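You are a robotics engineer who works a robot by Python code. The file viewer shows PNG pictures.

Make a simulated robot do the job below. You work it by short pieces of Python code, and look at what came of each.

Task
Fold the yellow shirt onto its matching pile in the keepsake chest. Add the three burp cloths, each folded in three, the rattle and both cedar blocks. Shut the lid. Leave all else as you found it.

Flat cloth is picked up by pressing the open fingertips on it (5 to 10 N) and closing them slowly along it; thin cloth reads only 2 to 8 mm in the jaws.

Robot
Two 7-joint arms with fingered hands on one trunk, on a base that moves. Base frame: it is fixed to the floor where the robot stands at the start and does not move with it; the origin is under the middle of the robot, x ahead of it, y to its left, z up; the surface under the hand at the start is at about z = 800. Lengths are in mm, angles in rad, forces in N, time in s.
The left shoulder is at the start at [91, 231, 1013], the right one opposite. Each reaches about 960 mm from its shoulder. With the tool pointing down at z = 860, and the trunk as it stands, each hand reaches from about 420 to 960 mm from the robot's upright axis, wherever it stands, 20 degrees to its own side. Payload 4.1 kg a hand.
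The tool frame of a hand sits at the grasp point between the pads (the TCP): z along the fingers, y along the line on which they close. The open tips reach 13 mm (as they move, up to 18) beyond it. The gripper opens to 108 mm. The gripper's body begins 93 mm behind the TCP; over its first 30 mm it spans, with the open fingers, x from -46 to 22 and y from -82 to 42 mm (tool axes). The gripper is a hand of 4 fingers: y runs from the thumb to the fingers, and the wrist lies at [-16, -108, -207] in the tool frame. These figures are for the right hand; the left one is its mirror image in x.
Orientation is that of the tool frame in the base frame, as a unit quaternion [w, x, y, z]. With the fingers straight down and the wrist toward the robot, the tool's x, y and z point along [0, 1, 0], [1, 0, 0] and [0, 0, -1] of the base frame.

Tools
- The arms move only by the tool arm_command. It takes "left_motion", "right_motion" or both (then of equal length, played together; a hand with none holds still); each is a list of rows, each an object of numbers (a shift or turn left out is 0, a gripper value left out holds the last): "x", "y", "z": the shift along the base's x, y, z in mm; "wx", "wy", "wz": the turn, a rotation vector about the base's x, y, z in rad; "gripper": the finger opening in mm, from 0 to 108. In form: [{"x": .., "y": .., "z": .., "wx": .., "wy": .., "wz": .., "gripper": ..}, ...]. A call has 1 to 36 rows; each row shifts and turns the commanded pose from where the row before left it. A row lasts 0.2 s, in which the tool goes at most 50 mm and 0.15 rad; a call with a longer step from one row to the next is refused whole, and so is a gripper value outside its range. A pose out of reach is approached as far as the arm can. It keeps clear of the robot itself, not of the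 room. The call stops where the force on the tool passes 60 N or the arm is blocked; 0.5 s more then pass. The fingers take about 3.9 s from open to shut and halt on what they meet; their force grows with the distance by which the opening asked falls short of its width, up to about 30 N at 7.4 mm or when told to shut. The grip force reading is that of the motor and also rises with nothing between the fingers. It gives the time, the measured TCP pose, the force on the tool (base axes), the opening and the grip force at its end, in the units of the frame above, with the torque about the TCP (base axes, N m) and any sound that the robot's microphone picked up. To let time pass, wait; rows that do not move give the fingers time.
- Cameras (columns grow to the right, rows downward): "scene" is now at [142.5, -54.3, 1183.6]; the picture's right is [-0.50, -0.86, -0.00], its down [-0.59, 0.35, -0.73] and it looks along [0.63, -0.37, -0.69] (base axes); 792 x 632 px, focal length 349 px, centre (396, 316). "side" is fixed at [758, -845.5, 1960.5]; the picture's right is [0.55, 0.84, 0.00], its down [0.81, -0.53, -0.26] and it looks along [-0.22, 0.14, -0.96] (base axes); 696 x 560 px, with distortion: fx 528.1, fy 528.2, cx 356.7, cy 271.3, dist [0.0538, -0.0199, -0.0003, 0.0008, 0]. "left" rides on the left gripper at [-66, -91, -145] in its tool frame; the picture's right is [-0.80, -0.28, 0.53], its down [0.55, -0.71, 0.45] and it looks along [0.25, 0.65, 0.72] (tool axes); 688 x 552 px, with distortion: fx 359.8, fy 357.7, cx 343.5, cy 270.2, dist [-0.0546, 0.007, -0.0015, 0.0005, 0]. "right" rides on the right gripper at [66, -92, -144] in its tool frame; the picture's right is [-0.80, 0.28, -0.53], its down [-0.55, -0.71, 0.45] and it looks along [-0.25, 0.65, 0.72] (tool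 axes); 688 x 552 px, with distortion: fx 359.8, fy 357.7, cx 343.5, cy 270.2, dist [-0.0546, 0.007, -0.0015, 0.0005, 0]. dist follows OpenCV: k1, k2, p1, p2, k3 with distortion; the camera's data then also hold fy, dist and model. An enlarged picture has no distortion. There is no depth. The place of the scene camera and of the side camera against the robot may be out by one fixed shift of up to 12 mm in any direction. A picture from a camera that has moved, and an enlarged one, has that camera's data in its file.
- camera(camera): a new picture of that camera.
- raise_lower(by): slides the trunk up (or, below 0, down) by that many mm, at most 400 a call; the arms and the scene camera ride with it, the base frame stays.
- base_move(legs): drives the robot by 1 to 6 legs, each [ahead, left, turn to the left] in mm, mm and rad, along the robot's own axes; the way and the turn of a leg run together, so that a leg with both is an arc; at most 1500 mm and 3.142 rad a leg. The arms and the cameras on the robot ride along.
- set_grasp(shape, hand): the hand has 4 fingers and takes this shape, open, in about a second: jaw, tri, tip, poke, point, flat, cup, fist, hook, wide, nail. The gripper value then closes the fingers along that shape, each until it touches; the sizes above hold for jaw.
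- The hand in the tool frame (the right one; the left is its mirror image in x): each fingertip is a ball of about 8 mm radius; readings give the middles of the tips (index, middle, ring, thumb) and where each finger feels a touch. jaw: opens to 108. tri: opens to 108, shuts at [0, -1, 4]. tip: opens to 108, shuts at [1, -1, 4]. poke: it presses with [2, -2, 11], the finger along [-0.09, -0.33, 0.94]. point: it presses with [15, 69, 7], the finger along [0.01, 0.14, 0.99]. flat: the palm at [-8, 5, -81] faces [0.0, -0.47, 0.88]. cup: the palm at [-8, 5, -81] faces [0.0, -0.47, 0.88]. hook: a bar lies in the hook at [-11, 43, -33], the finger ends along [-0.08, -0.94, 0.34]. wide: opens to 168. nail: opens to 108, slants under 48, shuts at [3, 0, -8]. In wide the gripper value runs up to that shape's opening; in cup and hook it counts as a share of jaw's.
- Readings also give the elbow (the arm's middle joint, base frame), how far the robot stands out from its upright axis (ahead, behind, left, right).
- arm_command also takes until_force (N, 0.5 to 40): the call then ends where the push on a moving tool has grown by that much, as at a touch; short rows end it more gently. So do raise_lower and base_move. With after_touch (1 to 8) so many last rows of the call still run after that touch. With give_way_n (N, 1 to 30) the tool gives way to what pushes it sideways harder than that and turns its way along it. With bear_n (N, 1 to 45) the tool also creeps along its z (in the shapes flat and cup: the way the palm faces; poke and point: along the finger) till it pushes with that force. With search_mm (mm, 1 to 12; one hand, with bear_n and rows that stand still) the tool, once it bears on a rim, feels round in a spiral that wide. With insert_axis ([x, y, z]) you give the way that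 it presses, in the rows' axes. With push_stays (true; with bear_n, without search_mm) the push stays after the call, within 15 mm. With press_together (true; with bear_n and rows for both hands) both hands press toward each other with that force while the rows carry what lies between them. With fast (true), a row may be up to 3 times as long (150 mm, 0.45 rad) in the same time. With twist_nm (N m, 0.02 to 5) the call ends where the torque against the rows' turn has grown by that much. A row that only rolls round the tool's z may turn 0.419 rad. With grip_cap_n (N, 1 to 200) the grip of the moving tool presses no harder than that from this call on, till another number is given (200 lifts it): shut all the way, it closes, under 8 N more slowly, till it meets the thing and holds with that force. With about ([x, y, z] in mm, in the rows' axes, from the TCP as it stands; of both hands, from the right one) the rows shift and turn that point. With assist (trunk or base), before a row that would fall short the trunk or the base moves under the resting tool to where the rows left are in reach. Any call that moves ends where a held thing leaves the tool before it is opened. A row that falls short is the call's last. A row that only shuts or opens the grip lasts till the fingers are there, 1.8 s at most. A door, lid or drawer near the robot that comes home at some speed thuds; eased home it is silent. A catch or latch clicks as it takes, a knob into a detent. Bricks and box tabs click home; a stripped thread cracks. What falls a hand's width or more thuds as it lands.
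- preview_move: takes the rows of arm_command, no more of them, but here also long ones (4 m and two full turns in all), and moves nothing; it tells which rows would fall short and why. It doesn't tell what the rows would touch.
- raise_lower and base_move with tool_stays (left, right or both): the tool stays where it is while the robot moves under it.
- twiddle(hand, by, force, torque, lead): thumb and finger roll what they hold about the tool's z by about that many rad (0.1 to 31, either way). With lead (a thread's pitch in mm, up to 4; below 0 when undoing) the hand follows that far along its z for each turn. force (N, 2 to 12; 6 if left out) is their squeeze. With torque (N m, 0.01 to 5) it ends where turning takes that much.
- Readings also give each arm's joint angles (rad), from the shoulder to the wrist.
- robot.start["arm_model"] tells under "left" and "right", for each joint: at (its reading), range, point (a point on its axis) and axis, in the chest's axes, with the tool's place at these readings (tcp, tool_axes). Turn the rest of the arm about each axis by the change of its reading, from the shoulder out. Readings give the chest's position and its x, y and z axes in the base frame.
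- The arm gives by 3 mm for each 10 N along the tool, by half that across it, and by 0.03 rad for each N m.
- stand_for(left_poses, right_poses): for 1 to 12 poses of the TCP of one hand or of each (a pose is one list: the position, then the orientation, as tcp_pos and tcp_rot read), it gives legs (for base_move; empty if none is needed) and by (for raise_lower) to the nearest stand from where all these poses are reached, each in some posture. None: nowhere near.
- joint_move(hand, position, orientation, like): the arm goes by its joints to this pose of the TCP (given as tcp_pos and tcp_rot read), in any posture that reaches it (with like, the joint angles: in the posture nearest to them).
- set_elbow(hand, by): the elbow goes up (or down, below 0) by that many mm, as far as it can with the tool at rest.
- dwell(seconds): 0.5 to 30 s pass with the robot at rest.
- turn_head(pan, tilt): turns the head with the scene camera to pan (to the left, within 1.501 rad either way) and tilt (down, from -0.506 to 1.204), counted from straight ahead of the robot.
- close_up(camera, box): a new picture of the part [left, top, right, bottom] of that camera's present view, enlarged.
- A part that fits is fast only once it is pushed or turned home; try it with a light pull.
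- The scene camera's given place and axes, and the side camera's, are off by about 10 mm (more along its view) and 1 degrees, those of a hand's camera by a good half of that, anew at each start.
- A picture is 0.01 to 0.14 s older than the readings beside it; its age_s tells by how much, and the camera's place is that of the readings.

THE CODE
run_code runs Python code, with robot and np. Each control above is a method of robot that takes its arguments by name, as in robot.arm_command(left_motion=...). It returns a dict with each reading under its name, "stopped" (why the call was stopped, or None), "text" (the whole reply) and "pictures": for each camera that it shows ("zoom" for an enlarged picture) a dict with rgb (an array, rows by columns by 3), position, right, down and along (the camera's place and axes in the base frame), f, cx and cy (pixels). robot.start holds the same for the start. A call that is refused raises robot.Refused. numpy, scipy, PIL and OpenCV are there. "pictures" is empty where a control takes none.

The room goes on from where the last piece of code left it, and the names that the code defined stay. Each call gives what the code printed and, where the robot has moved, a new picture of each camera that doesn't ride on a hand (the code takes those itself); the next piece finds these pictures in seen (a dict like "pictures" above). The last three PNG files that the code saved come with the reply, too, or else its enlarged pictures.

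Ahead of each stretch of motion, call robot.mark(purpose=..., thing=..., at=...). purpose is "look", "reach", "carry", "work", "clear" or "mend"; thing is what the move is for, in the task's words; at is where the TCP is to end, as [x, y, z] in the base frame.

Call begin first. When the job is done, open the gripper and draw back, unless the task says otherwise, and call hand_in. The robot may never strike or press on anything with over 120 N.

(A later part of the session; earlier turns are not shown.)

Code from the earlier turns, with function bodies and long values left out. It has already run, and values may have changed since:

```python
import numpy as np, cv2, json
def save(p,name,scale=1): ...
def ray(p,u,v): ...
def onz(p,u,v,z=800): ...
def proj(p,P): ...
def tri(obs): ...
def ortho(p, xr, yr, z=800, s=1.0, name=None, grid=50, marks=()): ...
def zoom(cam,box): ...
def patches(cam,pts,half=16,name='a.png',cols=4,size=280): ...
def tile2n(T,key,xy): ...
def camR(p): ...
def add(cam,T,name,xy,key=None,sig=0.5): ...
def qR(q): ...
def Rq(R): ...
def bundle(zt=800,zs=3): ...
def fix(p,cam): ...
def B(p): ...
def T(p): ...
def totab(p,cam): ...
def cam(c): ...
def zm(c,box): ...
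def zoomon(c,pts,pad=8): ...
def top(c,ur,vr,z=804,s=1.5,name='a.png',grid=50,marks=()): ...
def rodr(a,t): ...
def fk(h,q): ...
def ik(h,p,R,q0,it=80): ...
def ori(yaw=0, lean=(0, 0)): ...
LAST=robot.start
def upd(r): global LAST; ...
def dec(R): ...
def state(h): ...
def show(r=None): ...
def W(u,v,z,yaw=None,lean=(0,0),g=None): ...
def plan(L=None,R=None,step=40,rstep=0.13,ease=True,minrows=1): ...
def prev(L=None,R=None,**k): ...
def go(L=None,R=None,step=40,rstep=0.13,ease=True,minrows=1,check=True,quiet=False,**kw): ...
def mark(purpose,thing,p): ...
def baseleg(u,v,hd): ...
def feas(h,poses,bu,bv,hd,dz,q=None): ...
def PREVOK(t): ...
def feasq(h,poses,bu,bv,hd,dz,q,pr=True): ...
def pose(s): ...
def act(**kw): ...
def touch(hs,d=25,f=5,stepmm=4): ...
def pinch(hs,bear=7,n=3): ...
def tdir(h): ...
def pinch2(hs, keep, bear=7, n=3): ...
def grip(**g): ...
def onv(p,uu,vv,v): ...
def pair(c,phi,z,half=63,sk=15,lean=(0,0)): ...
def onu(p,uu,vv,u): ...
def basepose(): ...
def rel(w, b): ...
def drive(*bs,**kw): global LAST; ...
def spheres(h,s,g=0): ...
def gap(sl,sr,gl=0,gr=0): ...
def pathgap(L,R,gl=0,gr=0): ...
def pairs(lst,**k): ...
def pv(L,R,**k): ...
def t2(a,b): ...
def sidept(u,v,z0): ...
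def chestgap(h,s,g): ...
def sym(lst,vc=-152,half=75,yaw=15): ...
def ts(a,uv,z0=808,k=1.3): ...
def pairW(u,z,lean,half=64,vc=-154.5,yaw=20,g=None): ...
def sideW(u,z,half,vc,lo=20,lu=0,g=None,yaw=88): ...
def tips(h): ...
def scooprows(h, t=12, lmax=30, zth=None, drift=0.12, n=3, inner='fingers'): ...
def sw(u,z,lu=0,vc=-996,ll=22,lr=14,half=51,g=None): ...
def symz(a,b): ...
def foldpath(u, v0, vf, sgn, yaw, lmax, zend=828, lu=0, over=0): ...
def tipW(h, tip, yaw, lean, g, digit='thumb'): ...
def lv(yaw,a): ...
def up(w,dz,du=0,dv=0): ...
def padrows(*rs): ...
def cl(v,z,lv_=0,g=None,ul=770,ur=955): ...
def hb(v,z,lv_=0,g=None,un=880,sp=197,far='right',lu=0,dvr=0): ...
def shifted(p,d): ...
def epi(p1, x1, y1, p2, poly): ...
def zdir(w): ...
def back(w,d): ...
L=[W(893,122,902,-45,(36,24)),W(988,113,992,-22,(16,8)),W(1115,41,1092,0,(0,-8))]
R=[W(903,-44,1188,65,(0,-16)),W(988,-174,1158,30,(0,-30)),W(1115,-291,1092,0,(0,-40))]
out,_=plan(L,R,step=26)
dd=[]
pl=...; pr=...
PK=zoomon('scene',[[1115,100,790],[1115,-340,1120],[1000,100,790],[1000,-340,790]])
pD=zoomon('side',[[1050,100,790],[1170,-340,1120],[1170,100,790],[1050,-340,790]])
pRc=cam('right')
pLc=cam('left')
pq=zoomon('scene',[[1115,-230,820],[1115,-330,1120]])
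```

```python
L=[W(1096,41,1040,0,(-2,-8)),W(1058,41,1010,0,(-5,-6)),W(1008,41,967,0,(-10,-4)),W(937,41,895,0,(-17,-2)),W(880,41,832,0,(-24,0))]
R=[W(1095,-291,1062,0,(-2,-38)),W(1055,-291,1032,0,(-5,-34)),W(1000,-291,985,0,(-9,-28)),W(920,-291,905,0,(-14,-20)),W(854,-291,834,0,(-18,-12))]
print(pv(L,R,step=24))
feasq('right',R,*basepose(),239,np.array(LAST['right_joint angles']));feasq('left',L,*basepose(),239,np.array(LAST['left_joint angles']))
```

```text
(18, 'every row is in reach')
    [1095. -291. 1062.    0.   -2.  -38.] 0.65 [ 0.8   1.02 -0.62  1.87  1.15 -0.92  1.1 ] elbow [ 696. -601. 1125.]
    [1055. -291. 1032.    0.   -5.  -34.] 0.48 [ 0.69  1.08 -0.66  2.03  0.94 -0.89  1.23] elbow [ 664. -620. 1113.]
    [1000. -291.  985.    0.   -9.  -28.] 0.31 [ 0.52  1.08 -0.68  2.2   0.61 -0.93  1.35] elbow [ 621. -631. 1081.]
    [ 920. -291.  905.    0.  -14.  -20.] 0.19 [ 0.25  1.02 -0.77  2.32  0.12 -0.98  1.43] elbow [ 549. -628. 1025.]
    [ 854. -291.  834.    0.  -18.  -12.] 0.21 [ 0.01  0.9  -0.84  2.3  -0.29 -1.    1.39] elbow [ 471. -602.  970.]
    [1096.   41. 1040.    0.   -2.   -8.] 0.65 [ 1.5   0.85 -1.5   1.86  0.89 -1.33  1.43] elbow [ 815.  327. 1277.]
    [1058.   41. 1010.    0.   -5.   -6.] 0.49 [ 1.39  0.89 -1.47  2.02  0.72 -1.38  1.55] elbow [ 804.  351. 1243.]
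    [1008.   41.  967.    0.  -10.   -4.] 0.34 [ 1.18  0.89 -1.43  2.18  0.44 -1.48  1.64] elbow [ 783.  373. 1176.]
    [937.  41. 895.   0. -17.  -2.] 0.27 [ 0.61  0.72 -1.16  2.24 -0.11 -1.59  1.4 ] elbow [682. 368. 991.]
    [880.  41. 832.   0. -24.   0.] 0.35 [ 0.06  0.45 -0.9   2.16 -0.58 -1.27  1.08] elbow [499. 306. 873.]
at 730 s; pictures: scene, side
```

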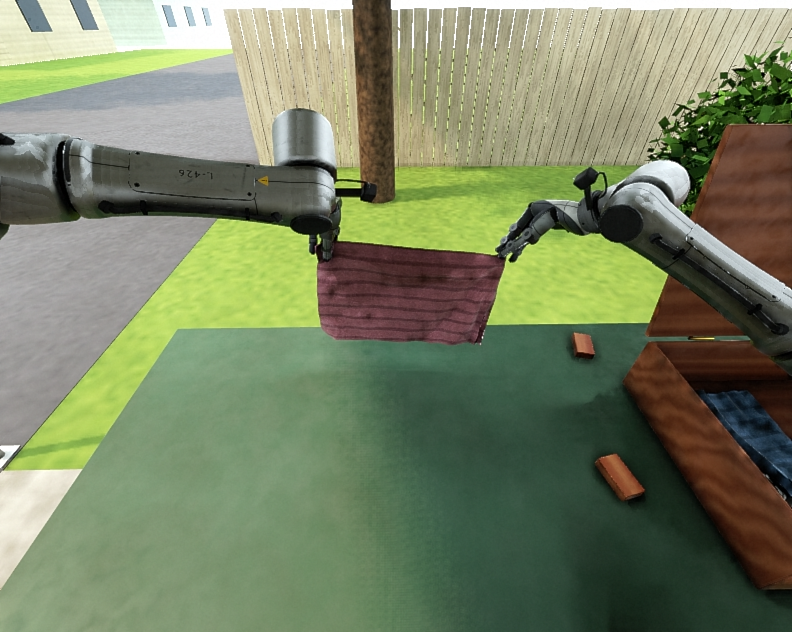

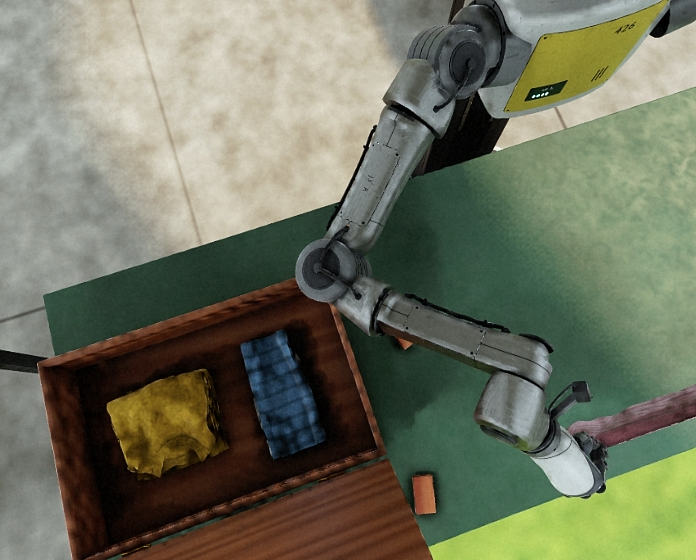

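```python
L=[W(1108,41,1040,-2,(0,-6)),W(1072,41,1010,-4,(-1,-3)),W(1022,41,967,-8,(-2,0)),W(951,41,895,-12,(-5,4)),W(893,41,832,-15,(-8,5))]
R=[W(1107,-291,1062,2,(0,-38)),W(1069,-291,1032,5,(0,-34)),W(1014,-291,985,9,(-1,-28)),W(934,-291,905,13,(-2,-20)),W(867,-291,833,16,(-4,-12))]
print(pv(L,R,step=24))
feasq('right',R,*basepose(),239,np.array(LAST['right_joint angles']));feasq('left',L,*basepose(),239,np.array(LAST['left_joint angles']))
```

```text
(18, 'every row is in reach')
    [1107. -291. 1062.    2.    0.  -38.] 0.72 [ 0.84  1.   -0.63  1.79  1.23 -0.93  1.  ] elbow [ 707. -594. 1129.]
    [1069. -291. 1032.    5.    0.  -34.] 0.58 [ 0.77  1.07 -0.69  1.93  1.15 -0.87  1.04] elbow [ 681. -614. 1128.]
    [1014. -291.  985.    9.   -1.  -28.] 0.42 [ 0.64  1.13 -0.73  2.1   0.94 -0.84  1.08] elbow [ 643. -633. 1114.]
    [ 934. -291.  905.   13.   -2.  -20.] 0.26 [ 0.44  1.15 -0.83  2.25  0.57 -0.83  1.15] elbow [ 590. -646. 1084.]
    [ 867. -291.  833.   16.   -4.  -12.] 0.22 [ 0.28  1.12 -0.97  2.3   0.18 -0.85  1.21] elbow [ 549. -646. 1054.]
    [1108.   41. 1040.   -2.    0.   -6.] 0.71 [ 1.48  0.85 -1.46  1.8   0.95 -1.28  1.34] elbow [ 816.  327. 1272.]
    [1072.   41. 1010.   -4.   -1.   -3.] 0.57 [ 1.37  0.9  -1.41  1.94  0.83 -1.27  1.41] elbow [ 801.  355. 1239.]
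    [1022.   41.  967.   -8.   -2.    0.] 0.41 [ 1.18  0.94 -1.35  2.1   0.66 -1.26  1.43] elbow [ 776.  386. 1188.]
    [951.  41. 895. -12.  -5.   4.] 0.28 [ 0.83  0.93 -1.26  2.23  0.32 -1.25  1.41] elbow [ 716.  413. 1088.]
    [893.  41. 832. -15.  -8.   5.] 0.26 [ 0.5   0.85 -1.18  2.25  0.02 -1.22  1.29] elbow [637. 414. 999.]
at 730 s; pictures: scene, side
```

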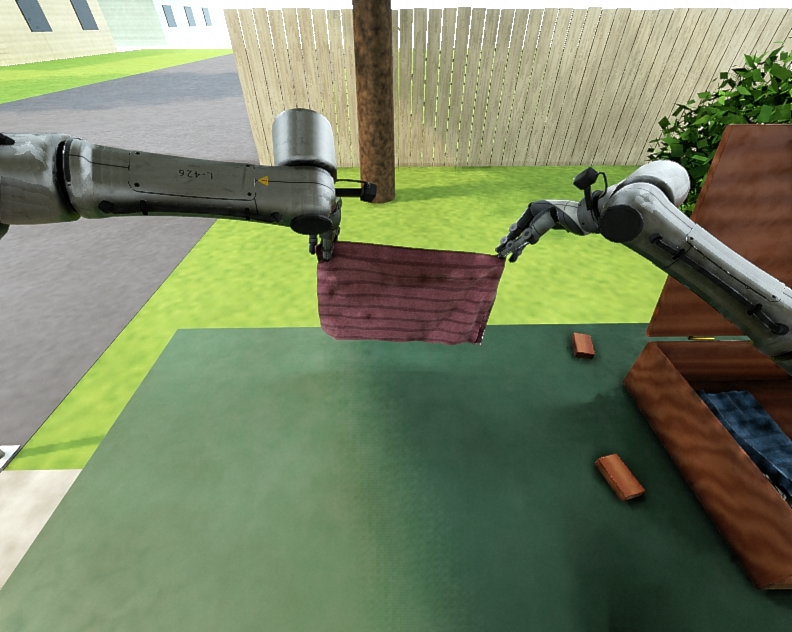

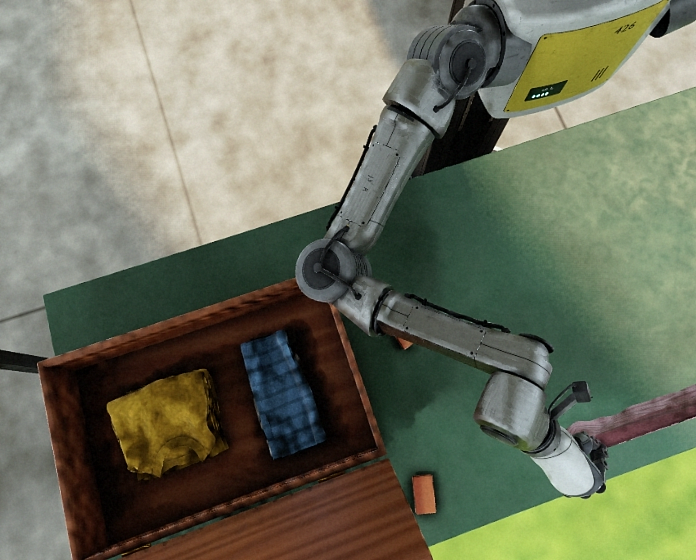

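```python
mark('work','pink burp cloth',[867,-291,833])
go(L,R,step=24)
p=top('scene',(800,1200),(-400,140),804,2.0,'a.png')
pRc=cam('right');save(pRc,'b.png',1.4);pLc=cam('left');save(pLc,'c.png',1.4)
```

```text
t 733.8 stopped: None
  left [892.5  41.2 831.5 -14.7  -8.    5.1] F [ 0.3 -4.3  0.2] w 0.0 gf 20.5 elbow [ 724.  424. 1115.]
  right [ 867.5 -290.   834.    16.4   -3.9  -12.3] F [-1.6  3.9  0.6] w 0.0 gf 20.5 elbow [ 518. -624. 1001.]
  base [383.  -79.1] -0.3 chest z 1225.1
at 734 s; pictures: scene, side, a.png, b.png, c.png
```

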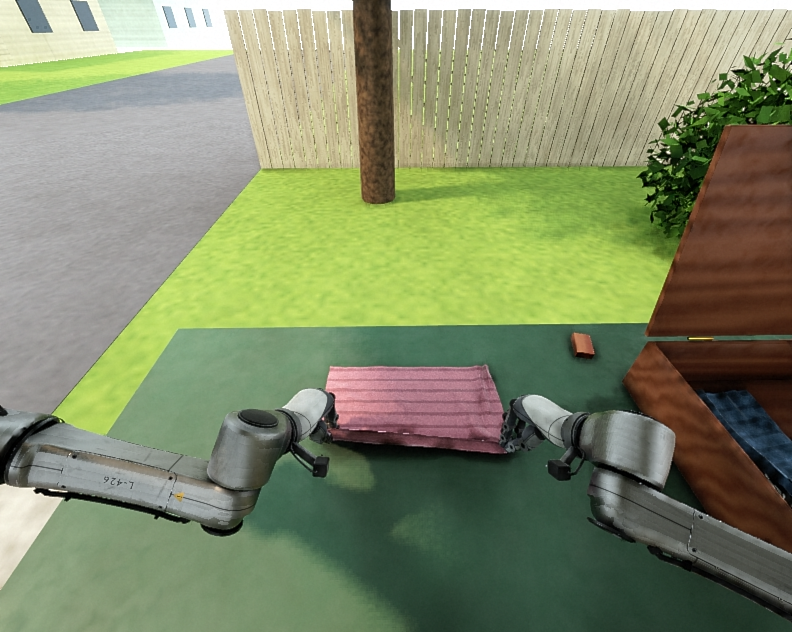

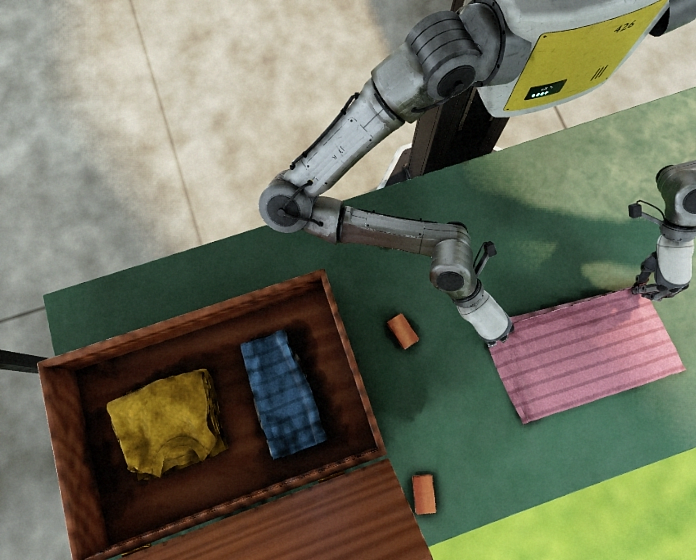

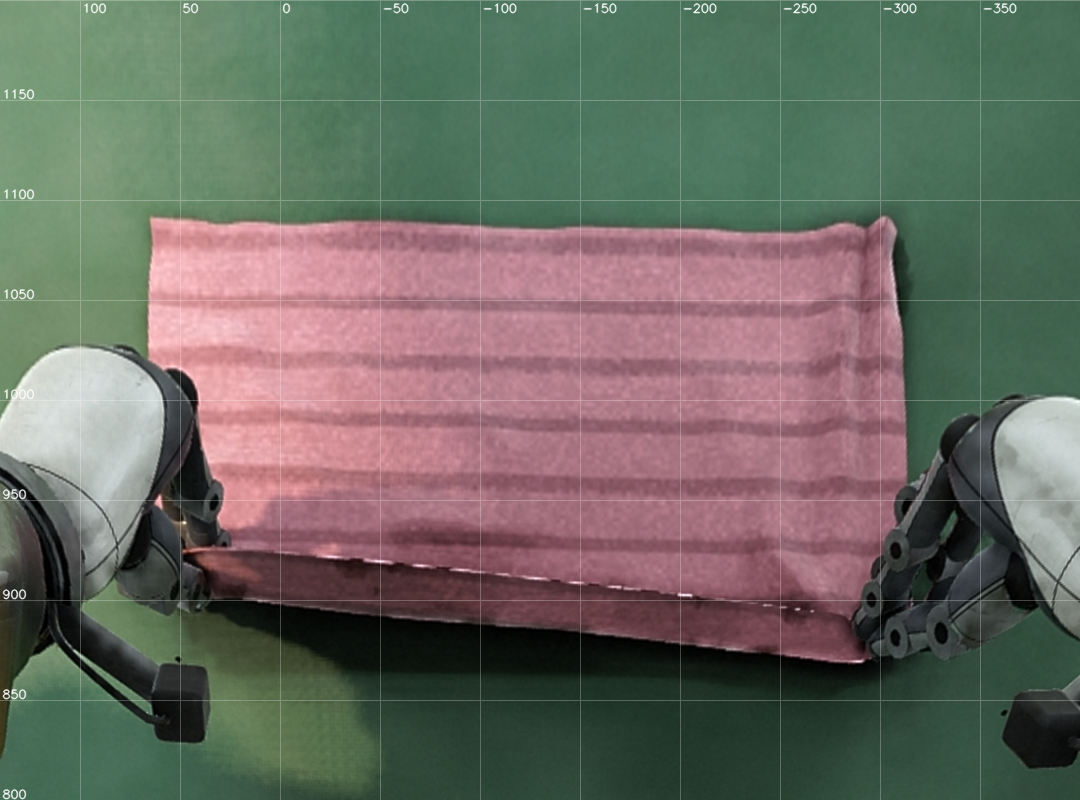

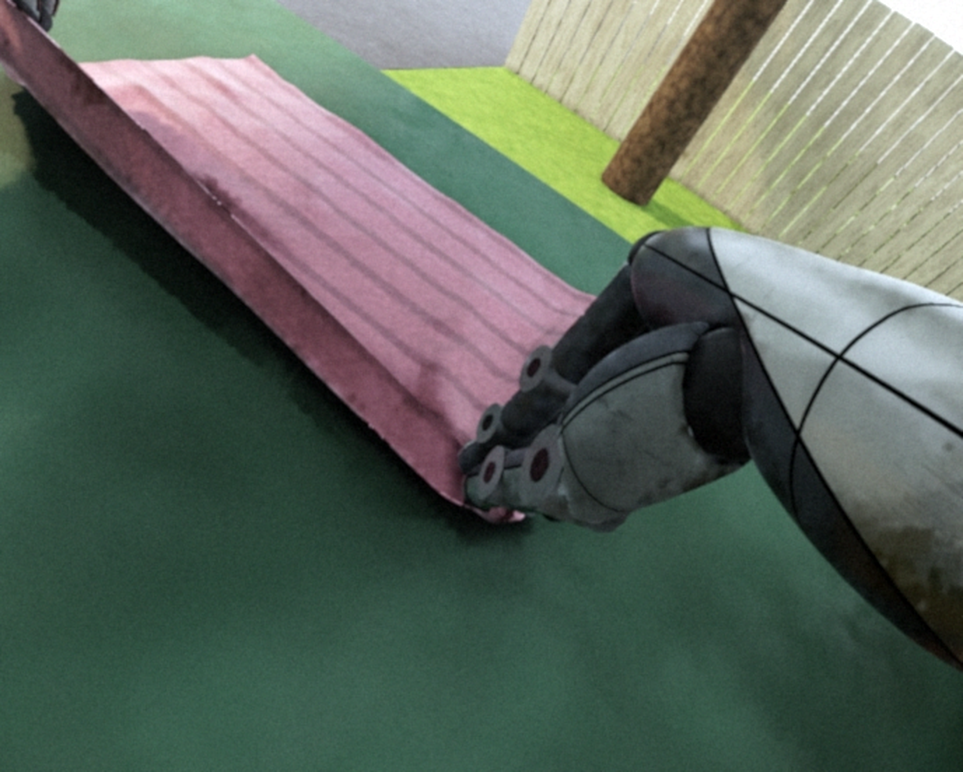

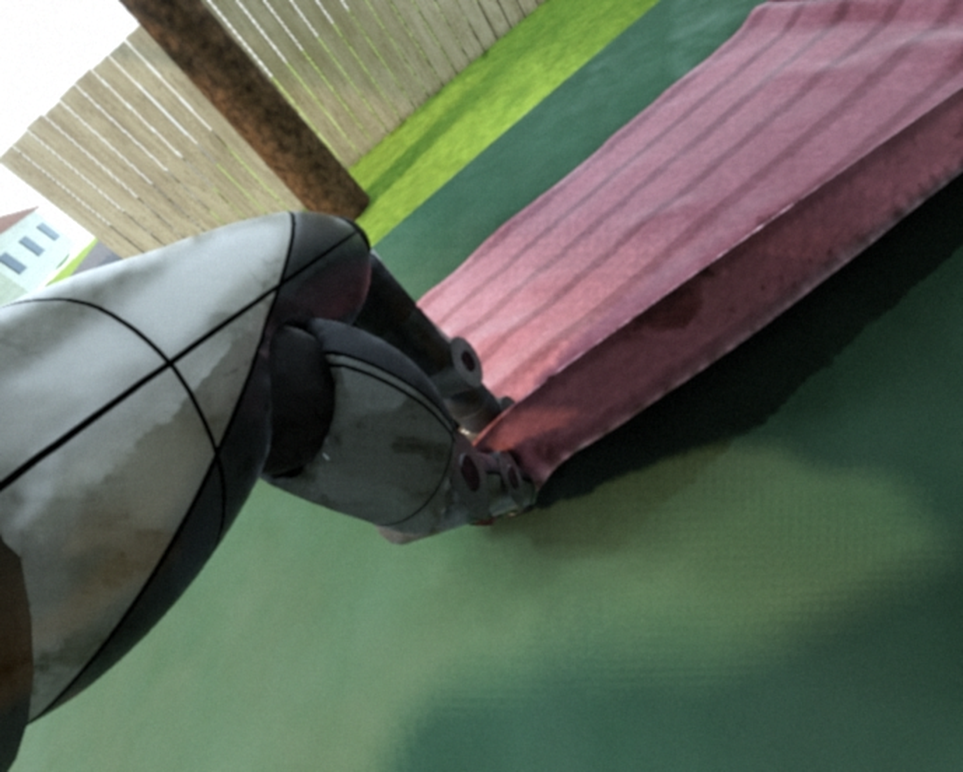

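```python
mark('clear','pink burp cloth',[850,-280,880])
go([W(880,42,828,-15,(-5,4),g=28)],[W(856,-290,830,16,(-2,-10),g=28)],minrows=6,quiet=True)
L=[W(850,44,825,-15,(0,2)),W(825,46,826,-17,(0,2)),W(835,40,875,-30,(0,2),g=40)]
R=[W(832,-292,826,18,(0,-6)),W(815,-294,828,22,(0,-4)),W(828,-296,875,38,(0,-2),g=40)]
print(pv(L,R,step=16))
go(L,R,step=16)
p=top('scene',(800,1200),(-400,140),804,2.0,'a.png')
p=top('side',(800,1200),(-400,140),804,2.0,'b.png')
pRc=cam('right');save(pRc,'c.png',1.4)
```

```text
(8, 'every row is in reach')
t 738.6 stopped: None
  left [834.1  39.9 875.  -29.9   0.4   1.6] F [-0.4 -1.7  1.1] w 37.1 gf 0.1 elbow [ 730.  438. 1179.]
  right [ 828.2 -295.7  875.    38.    -0.1   -1.8] F [-1.9  0.5 -1.2] w 38.1 gf 0.1 elbow [ 555. -663. 1085.]
  base [383.  -79.1] -0.3 chest z 1226.1
at 739 s; pictures: scene, side, a.png, b.png, c.png
```

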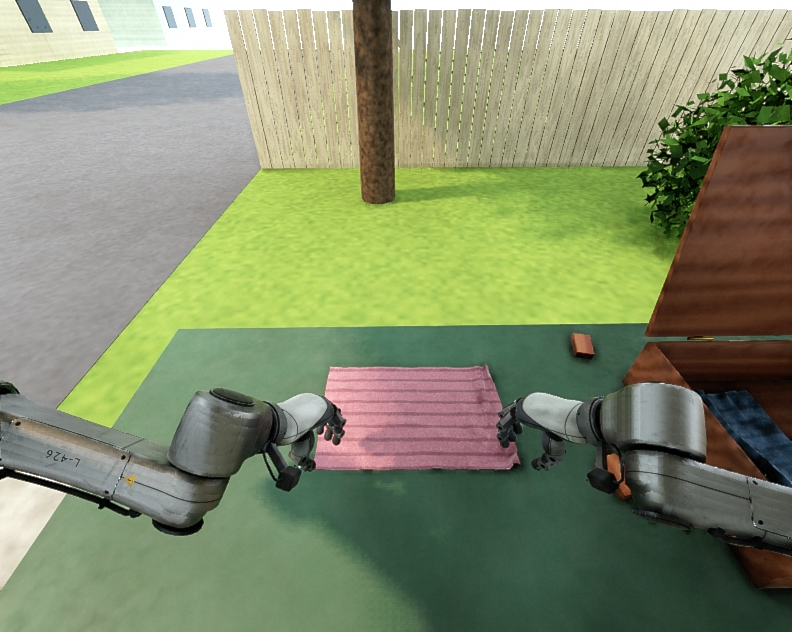

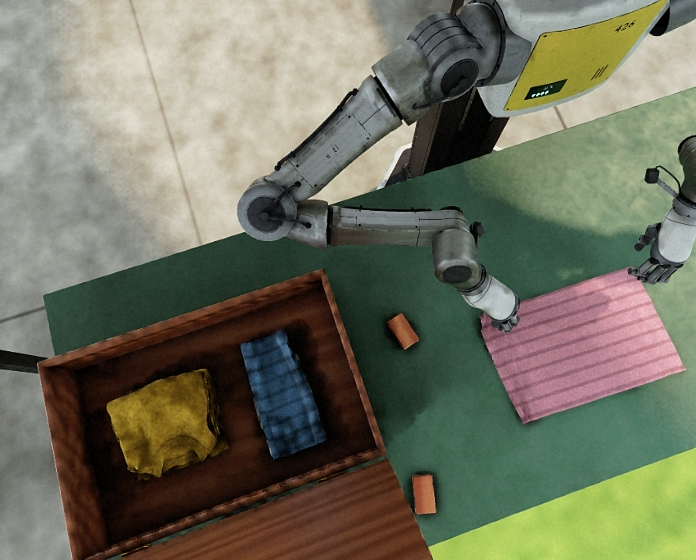

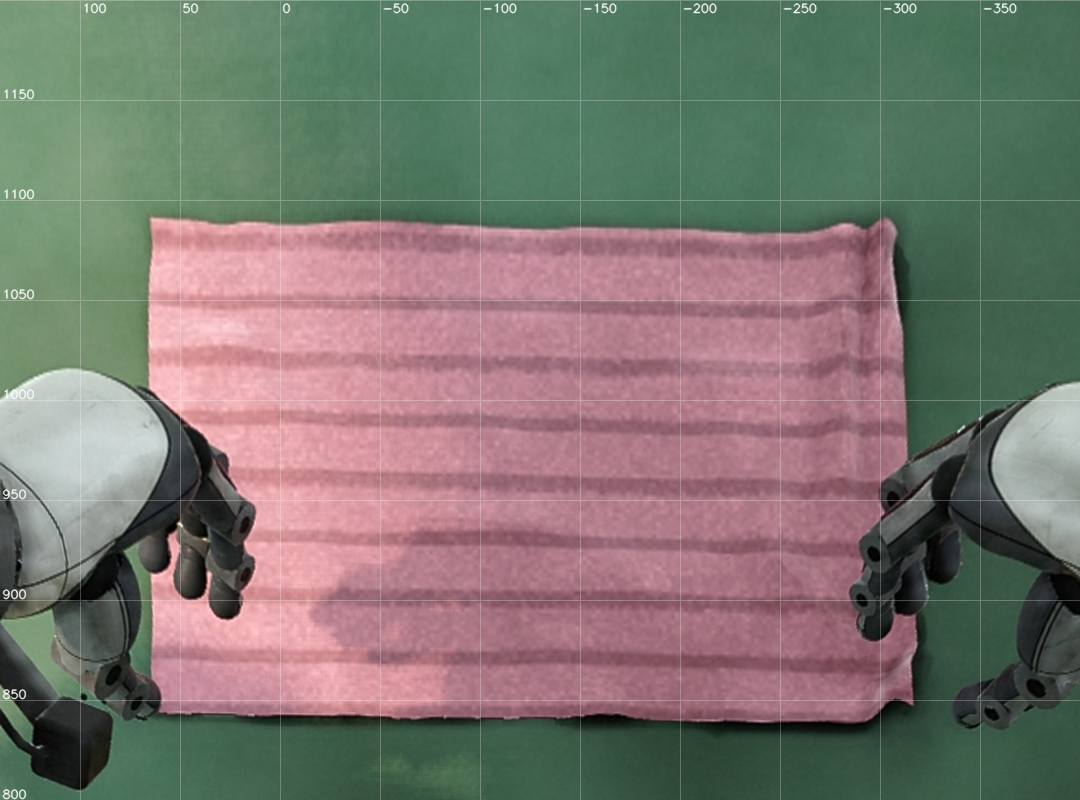

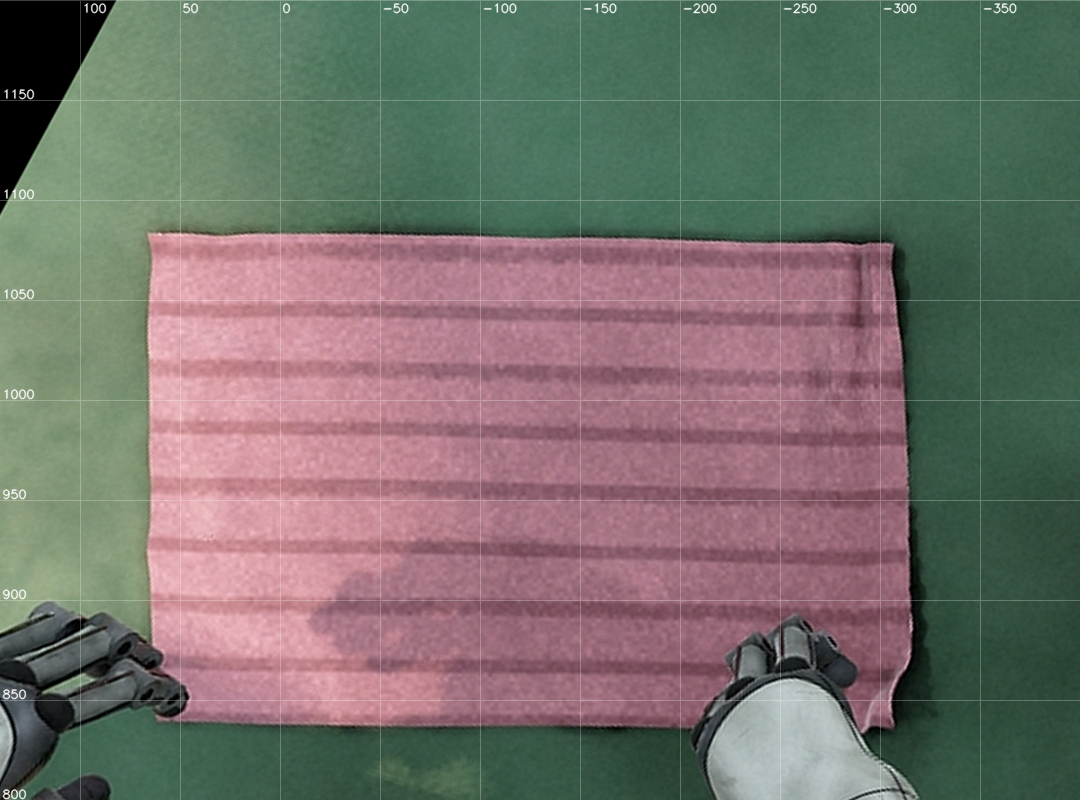

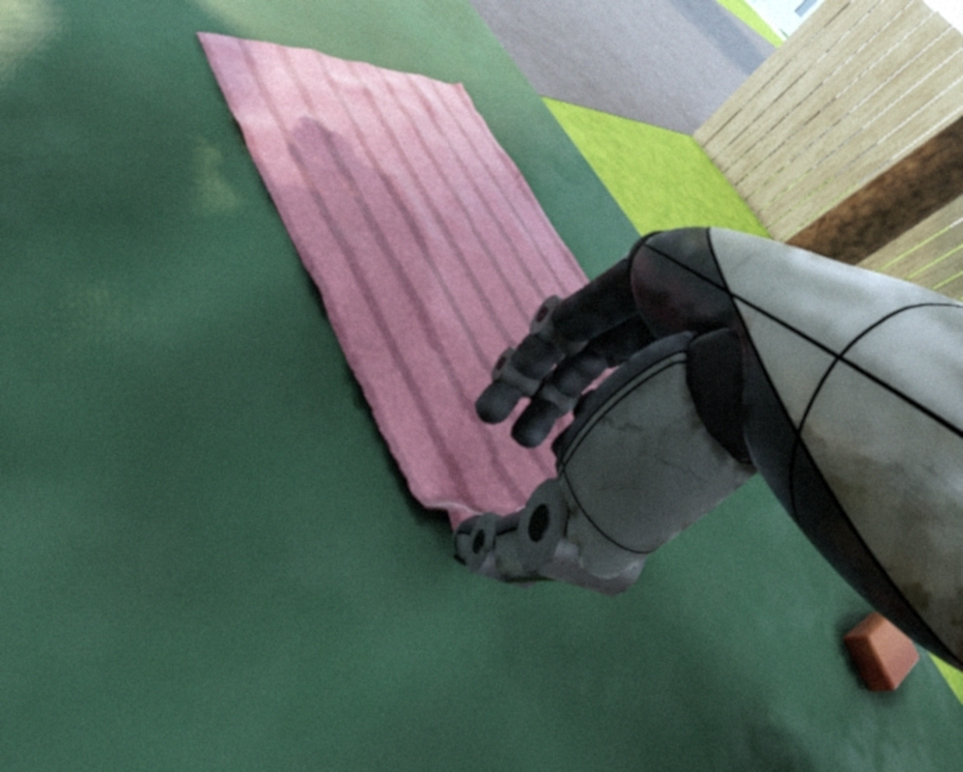

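```python
wl=tipW('left',(1056,-319,823),-89,lv(-89,0.8),44,'fingers');wr=tipW('right',(867,-323,823),90,lv(90,-0.3),40,'thumb')
L=[W(990,-90,900,-65,(0,0),g=44),up(wl,36,0,20),wl];R=[W(848,-300,880,65,(0,0),g=40),up(wr,30),wr]
print(wl['s'].round(1),wr['s'].round(1),pv(L,R),pathgap(L,R,44,44))
mark('reach','pink burp cloth',wl['s'][:3])
go(L,R,step=38)
r=touch(['left','right'],d=20)
print(tips('left'),tips('right'))
save(cam('left'),'a.png',1.3);save(cam('right'),'b.png',1.3)
```

```text
[1055.5 -289.1  826.9  -89.     0.    -0.8] [ 867.  -295.   826.6   90.    -0.    -0.3] (12, 'every row is in reach') [(154, 2, 10), (104, 20, 11), (90, 20, 11)]
t 741.8 stopped: None
  left [1057.3 -290.6  827.   -89.4    0.3   -0.7] F [-0.6 -1.8  0.3] w 42.7 gf 0.0 elbow [ 830.   12. 1183.]
  right [ 866.3 -294.7  826.3   90.    -0.1   -0.2] F [-2.   0.7 -0.9] w 38.2 gf 0.1 elbow [ 654. -641. 1140.]
  base [383.  -79.2] -0.3 chest z 1224.7
t 743.3 stopped: stopped in row 5 (right hand): the force on the tool changed by as much as was asked; the commanded pose now lies on the row's line, as far along as the tool got
  left [1057.7 -291.8  814.7  -89.4    0.4   -0.6] F [-0.  -1.1  0.6] w 43.0 gf 0.0 elbow [ 825.   13. 1158.]
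  right [ 867.2 -294.6  813.5   90.     0.    -0.3] F [-2.2  0.   0.4] w 38.6 gf 0.1 elbow [ 655. -639. 1132.]
  base [383.  -79.2] -0.3 chest z 1224.6
  ! left_touch: [[-13.0, 30.5, 12.6], -, -, -]
[[1048.7 -320.9  810.6]
 [1067.8 -321.7  810. ]
 [1083.9 -321.9  813.9]
 [1059.8 -261.6  812.1]] [[ 858.3 -266.6  808.6]
 [ 876.8 -267.8  809.6]
 [ 894.9 -266.2  814. ]
 [ 869.6 -322.6  809.8]]
at 743 s; pictures: scene, side, a.png, b.png
```

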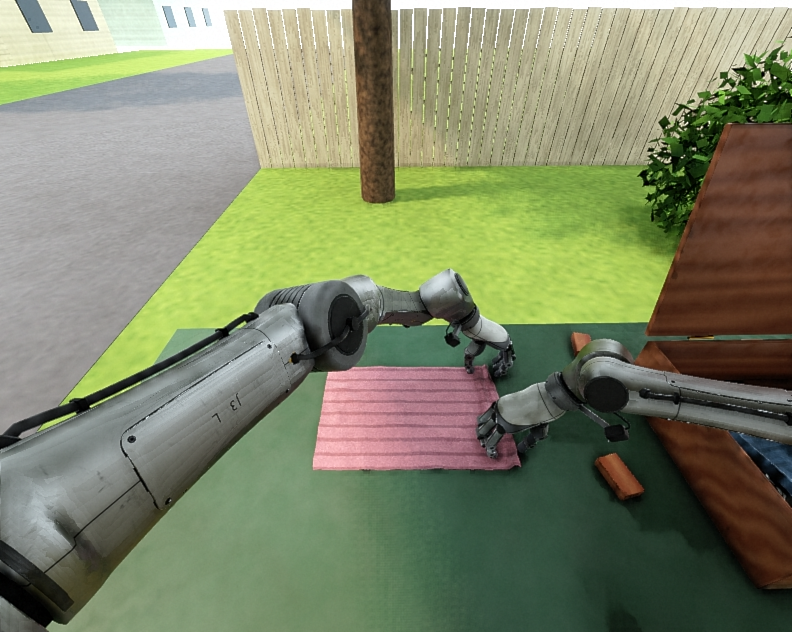

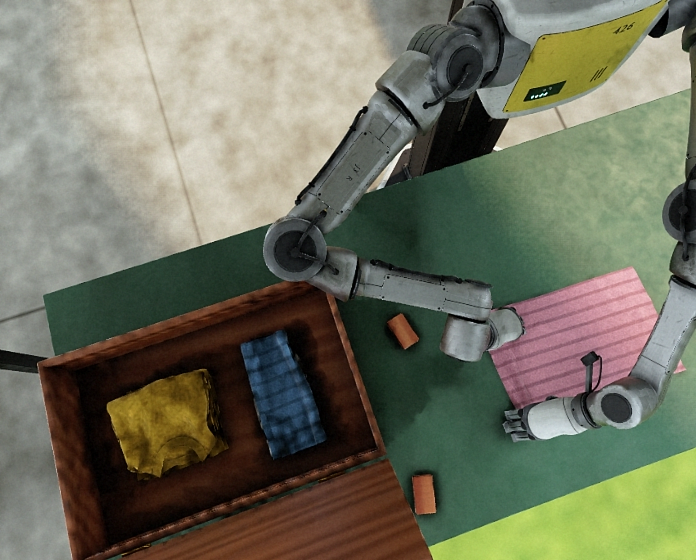

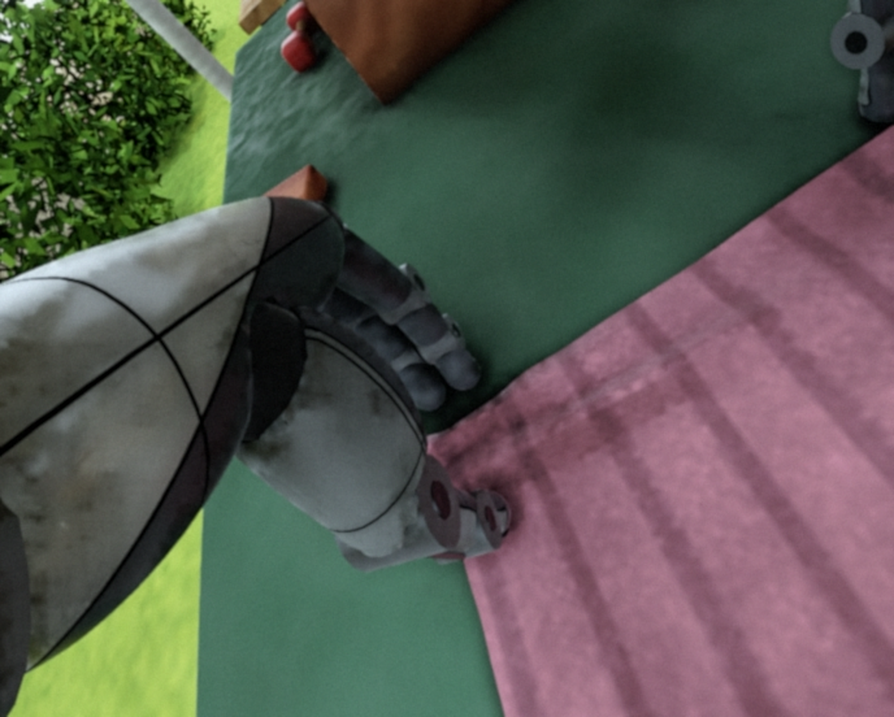

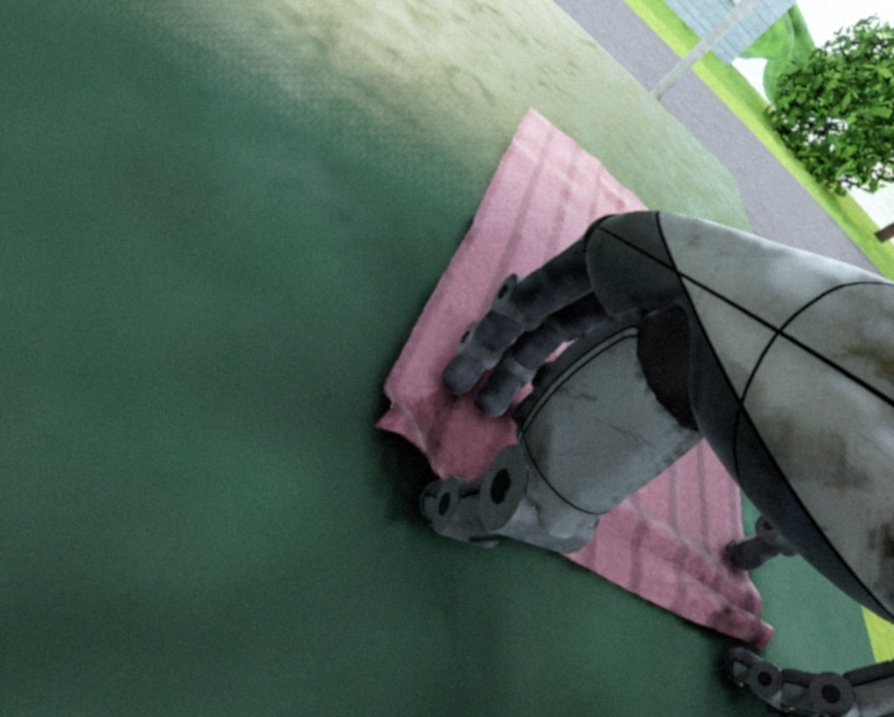

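```python
mark('work','pink burp cloth',[867,-113,828])
r=pinch2(['left','right'],{'left':-0.6,'right':0.6},bear=8)
sl,sr=state('left'),state('right');print(sl.round(1),sr.round(1))
go([W(1055,-272,852,-89,(0,2))],[W(868,-274,852,90,(0,2))],step=12)
save(cam('left'),'a.png',1.3);save(cam('right'),'b.png',1.3)
p=top('side',(800,1200),(-400,140),804,2.0,'c.png')
print(LAST['left_fingertips'],LAST['right_fingertips'])
```

```text
t 746.2 stopped: None
  left [1058.5 -276.7  815.2  -89.2   -0.    -0.6] F [ 1.6 -2.3  8. ] w 0.0 gf 20.2 elbow [ 833.   26. 1171.]
  right [ 868.4 -283.6  814.2   90.    -0.2   -0.1] F [-2.4 -2.1  7. ] w 0.0 gf 20.2 elbow [ 661. -634. 1127.]
  base [383.  -79.1] -0.3 chest z 1224.7
  ! left_touch: [-, [11.5, 1.6, 14.0], -, -]
  ! right_touch: [-, -, -, [3.8, -13.5, 14.0]]
left [[-12.0, 2.6, 4.2], [7.7, 2.4, 4.8], [26.9, 0.2, 0.6], [-1.1, -9.1, 3.8]] [None, [11.5, 1.6, 14.0], None, None]
right [[7.1, 1.0, 3.9], [-10.2, 2.2, 4.3], [-28.2, 0.8, -0.5], [0.8, -8.8, 5.2]] [None, None, None, [3.8, -13.5, 14.0]]
[1058.5 -276.7  815.2  -89.2   -0.    -0.6] [ 868.4 -283.6  814.2   90.    -0.2   -0.1]
t 748.7 stopped: None
  left [1052.3 -271.6  848.4  -89.2    0.4    1.9] F [ 0.4 -0.5  0.5] w 0.0 gf 20.2 elbow [ 848.   61. 1203.]
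  right [ 866.9 -273.3  848.5   90.     0.3    1.9] F [-1.7  0.1 -1.6] w 0.0 gf 19.7 elbow [ 669. -633. 1143.]
  base [383.  -79.2] -0.3 chest z 1224.5
[[-12.8, 1.6, 4.2], [8.2, 4.4, 5.5], [26.9, 0.2, 0.6], [-1.1, -9.1, 3.8]] [[8.0, 1.9, 4.2], [-9.3, 2.5, 5.2], [-28.0, 0.0, 0.6], [0.8, -8.8, 5.2]]
at 750 s; pictures: scene, side, a.png, b.png, c.png
```

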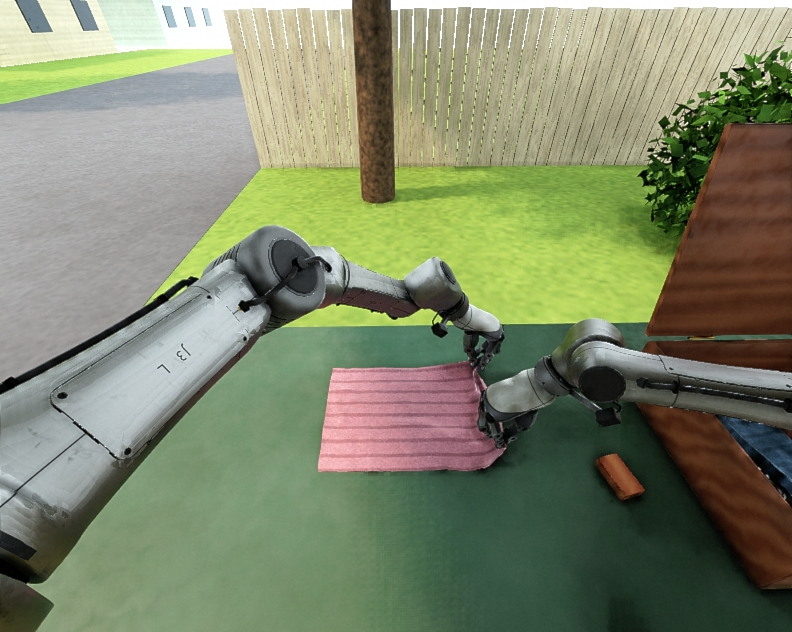

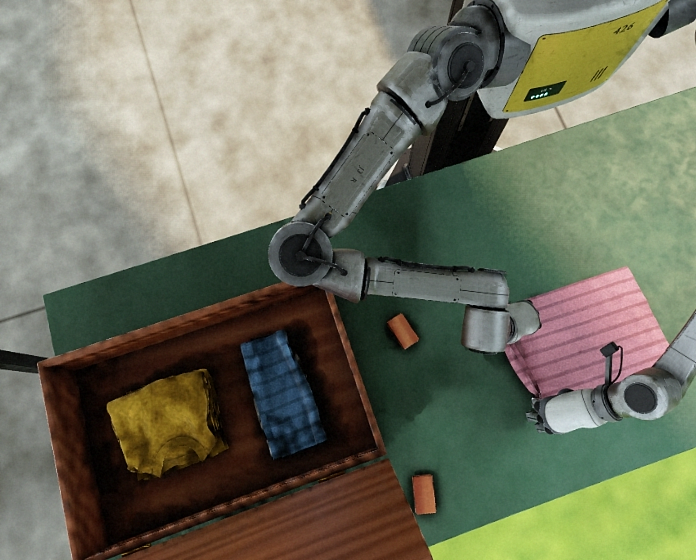

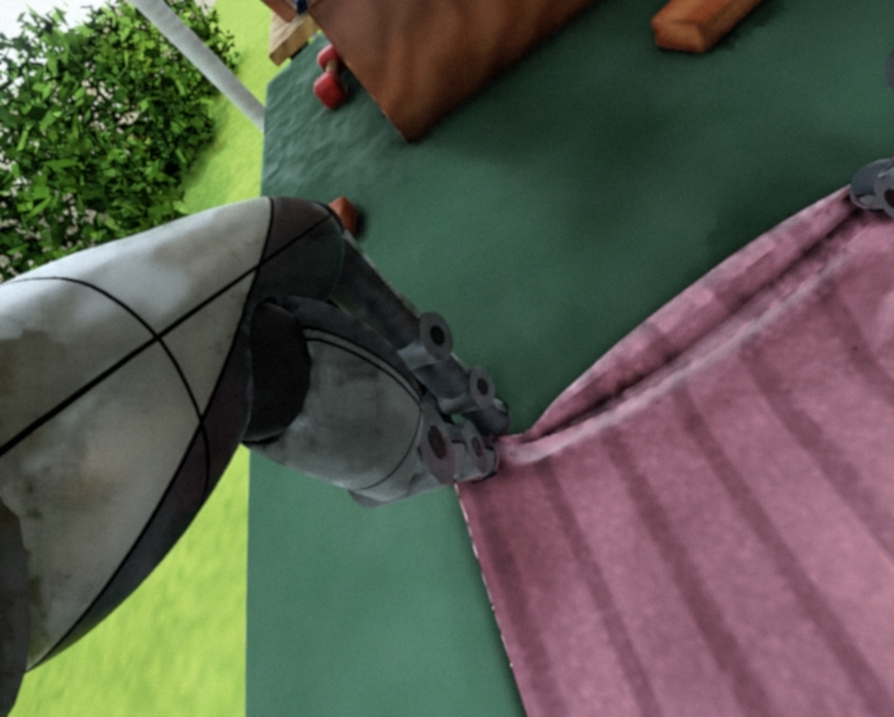

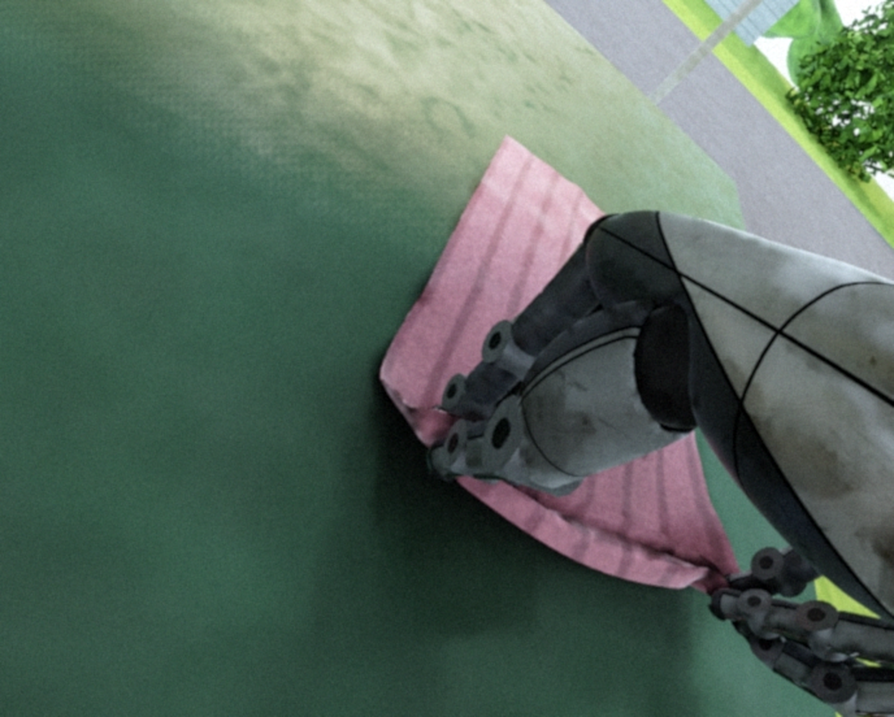

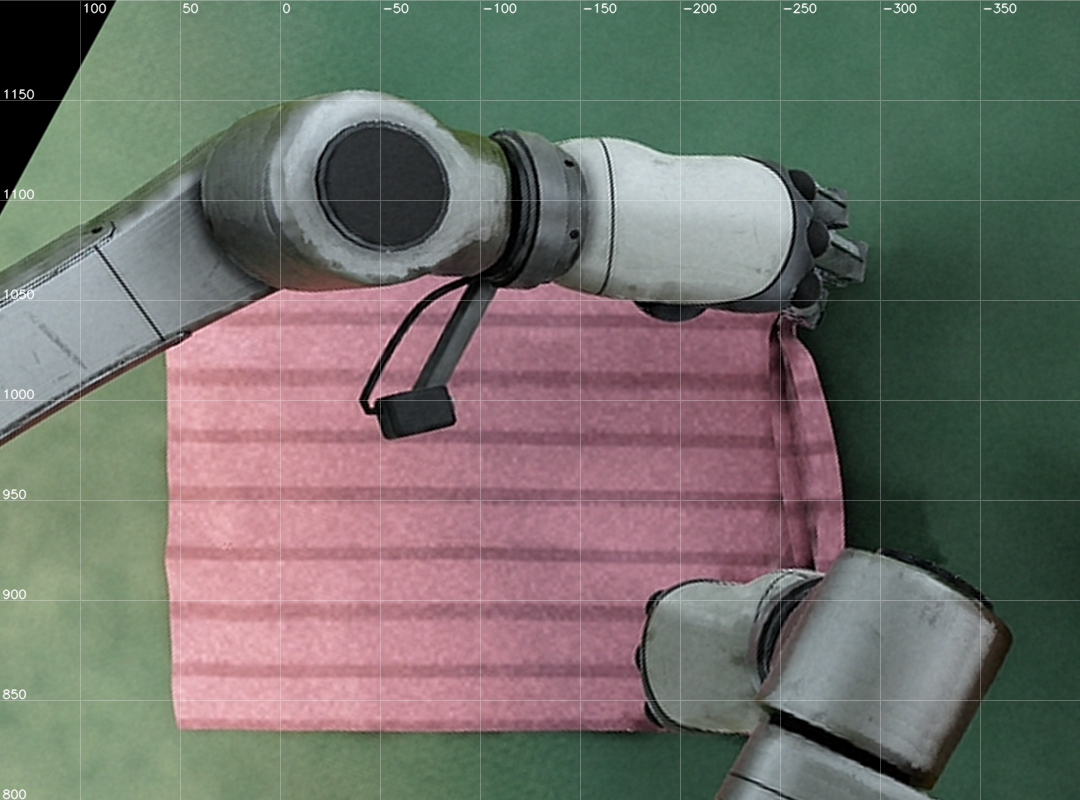

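```python
L=foldpath(1053,-288,-211,1,-89,14,zend=827)[1:];R=foldpath(865,-289,-212,1,90,14,zend=827)[1:]
print([w['s'].round() for w in R],pv(L,R,step=18),pathgap(L,R))
go(L,R,step=18)
p=top('scene',(800,1200),(-400,140),806,2.0,'a.png')
save(cam('left'),'b.png',1.3);save(cam('right'),'c.png',1.3)
```

```text
[array([ 865., -249.,  876.,   90.,    0.,    4.]), array([ 865., -206.,  884.,   90.,    0.,    8.]), array([ 865., -161.,  864.,   90.,    0.,   11.]), array([ 865., -139.,  827.,   90.,    0.,   14.])] (11, 'every row is in reach') [(87, 20, 11), (88, 20, 11), (88, 20, 11), (88, 20, 11)]
t 754.2 stopped: None
  left [1053.1 -138.5  827.4  -88.8   -0.3   14.1] F [ 2.  -1.7  0.6] w 0.0 gf 20.3 elbow [ 848.  224. 1169.]
  right [ 865.1 -138.5  827.6   90.    -0.2   13.9] F [-1.1 -0.2  1.3] w 0.0 gf 20.1 elbow [ 764. -517. 1085.]
  base [383.  -79.1] -0.3 chest z 1224.5
at 754 s; pictures: scene, side, a.png, b.png, c.png
```

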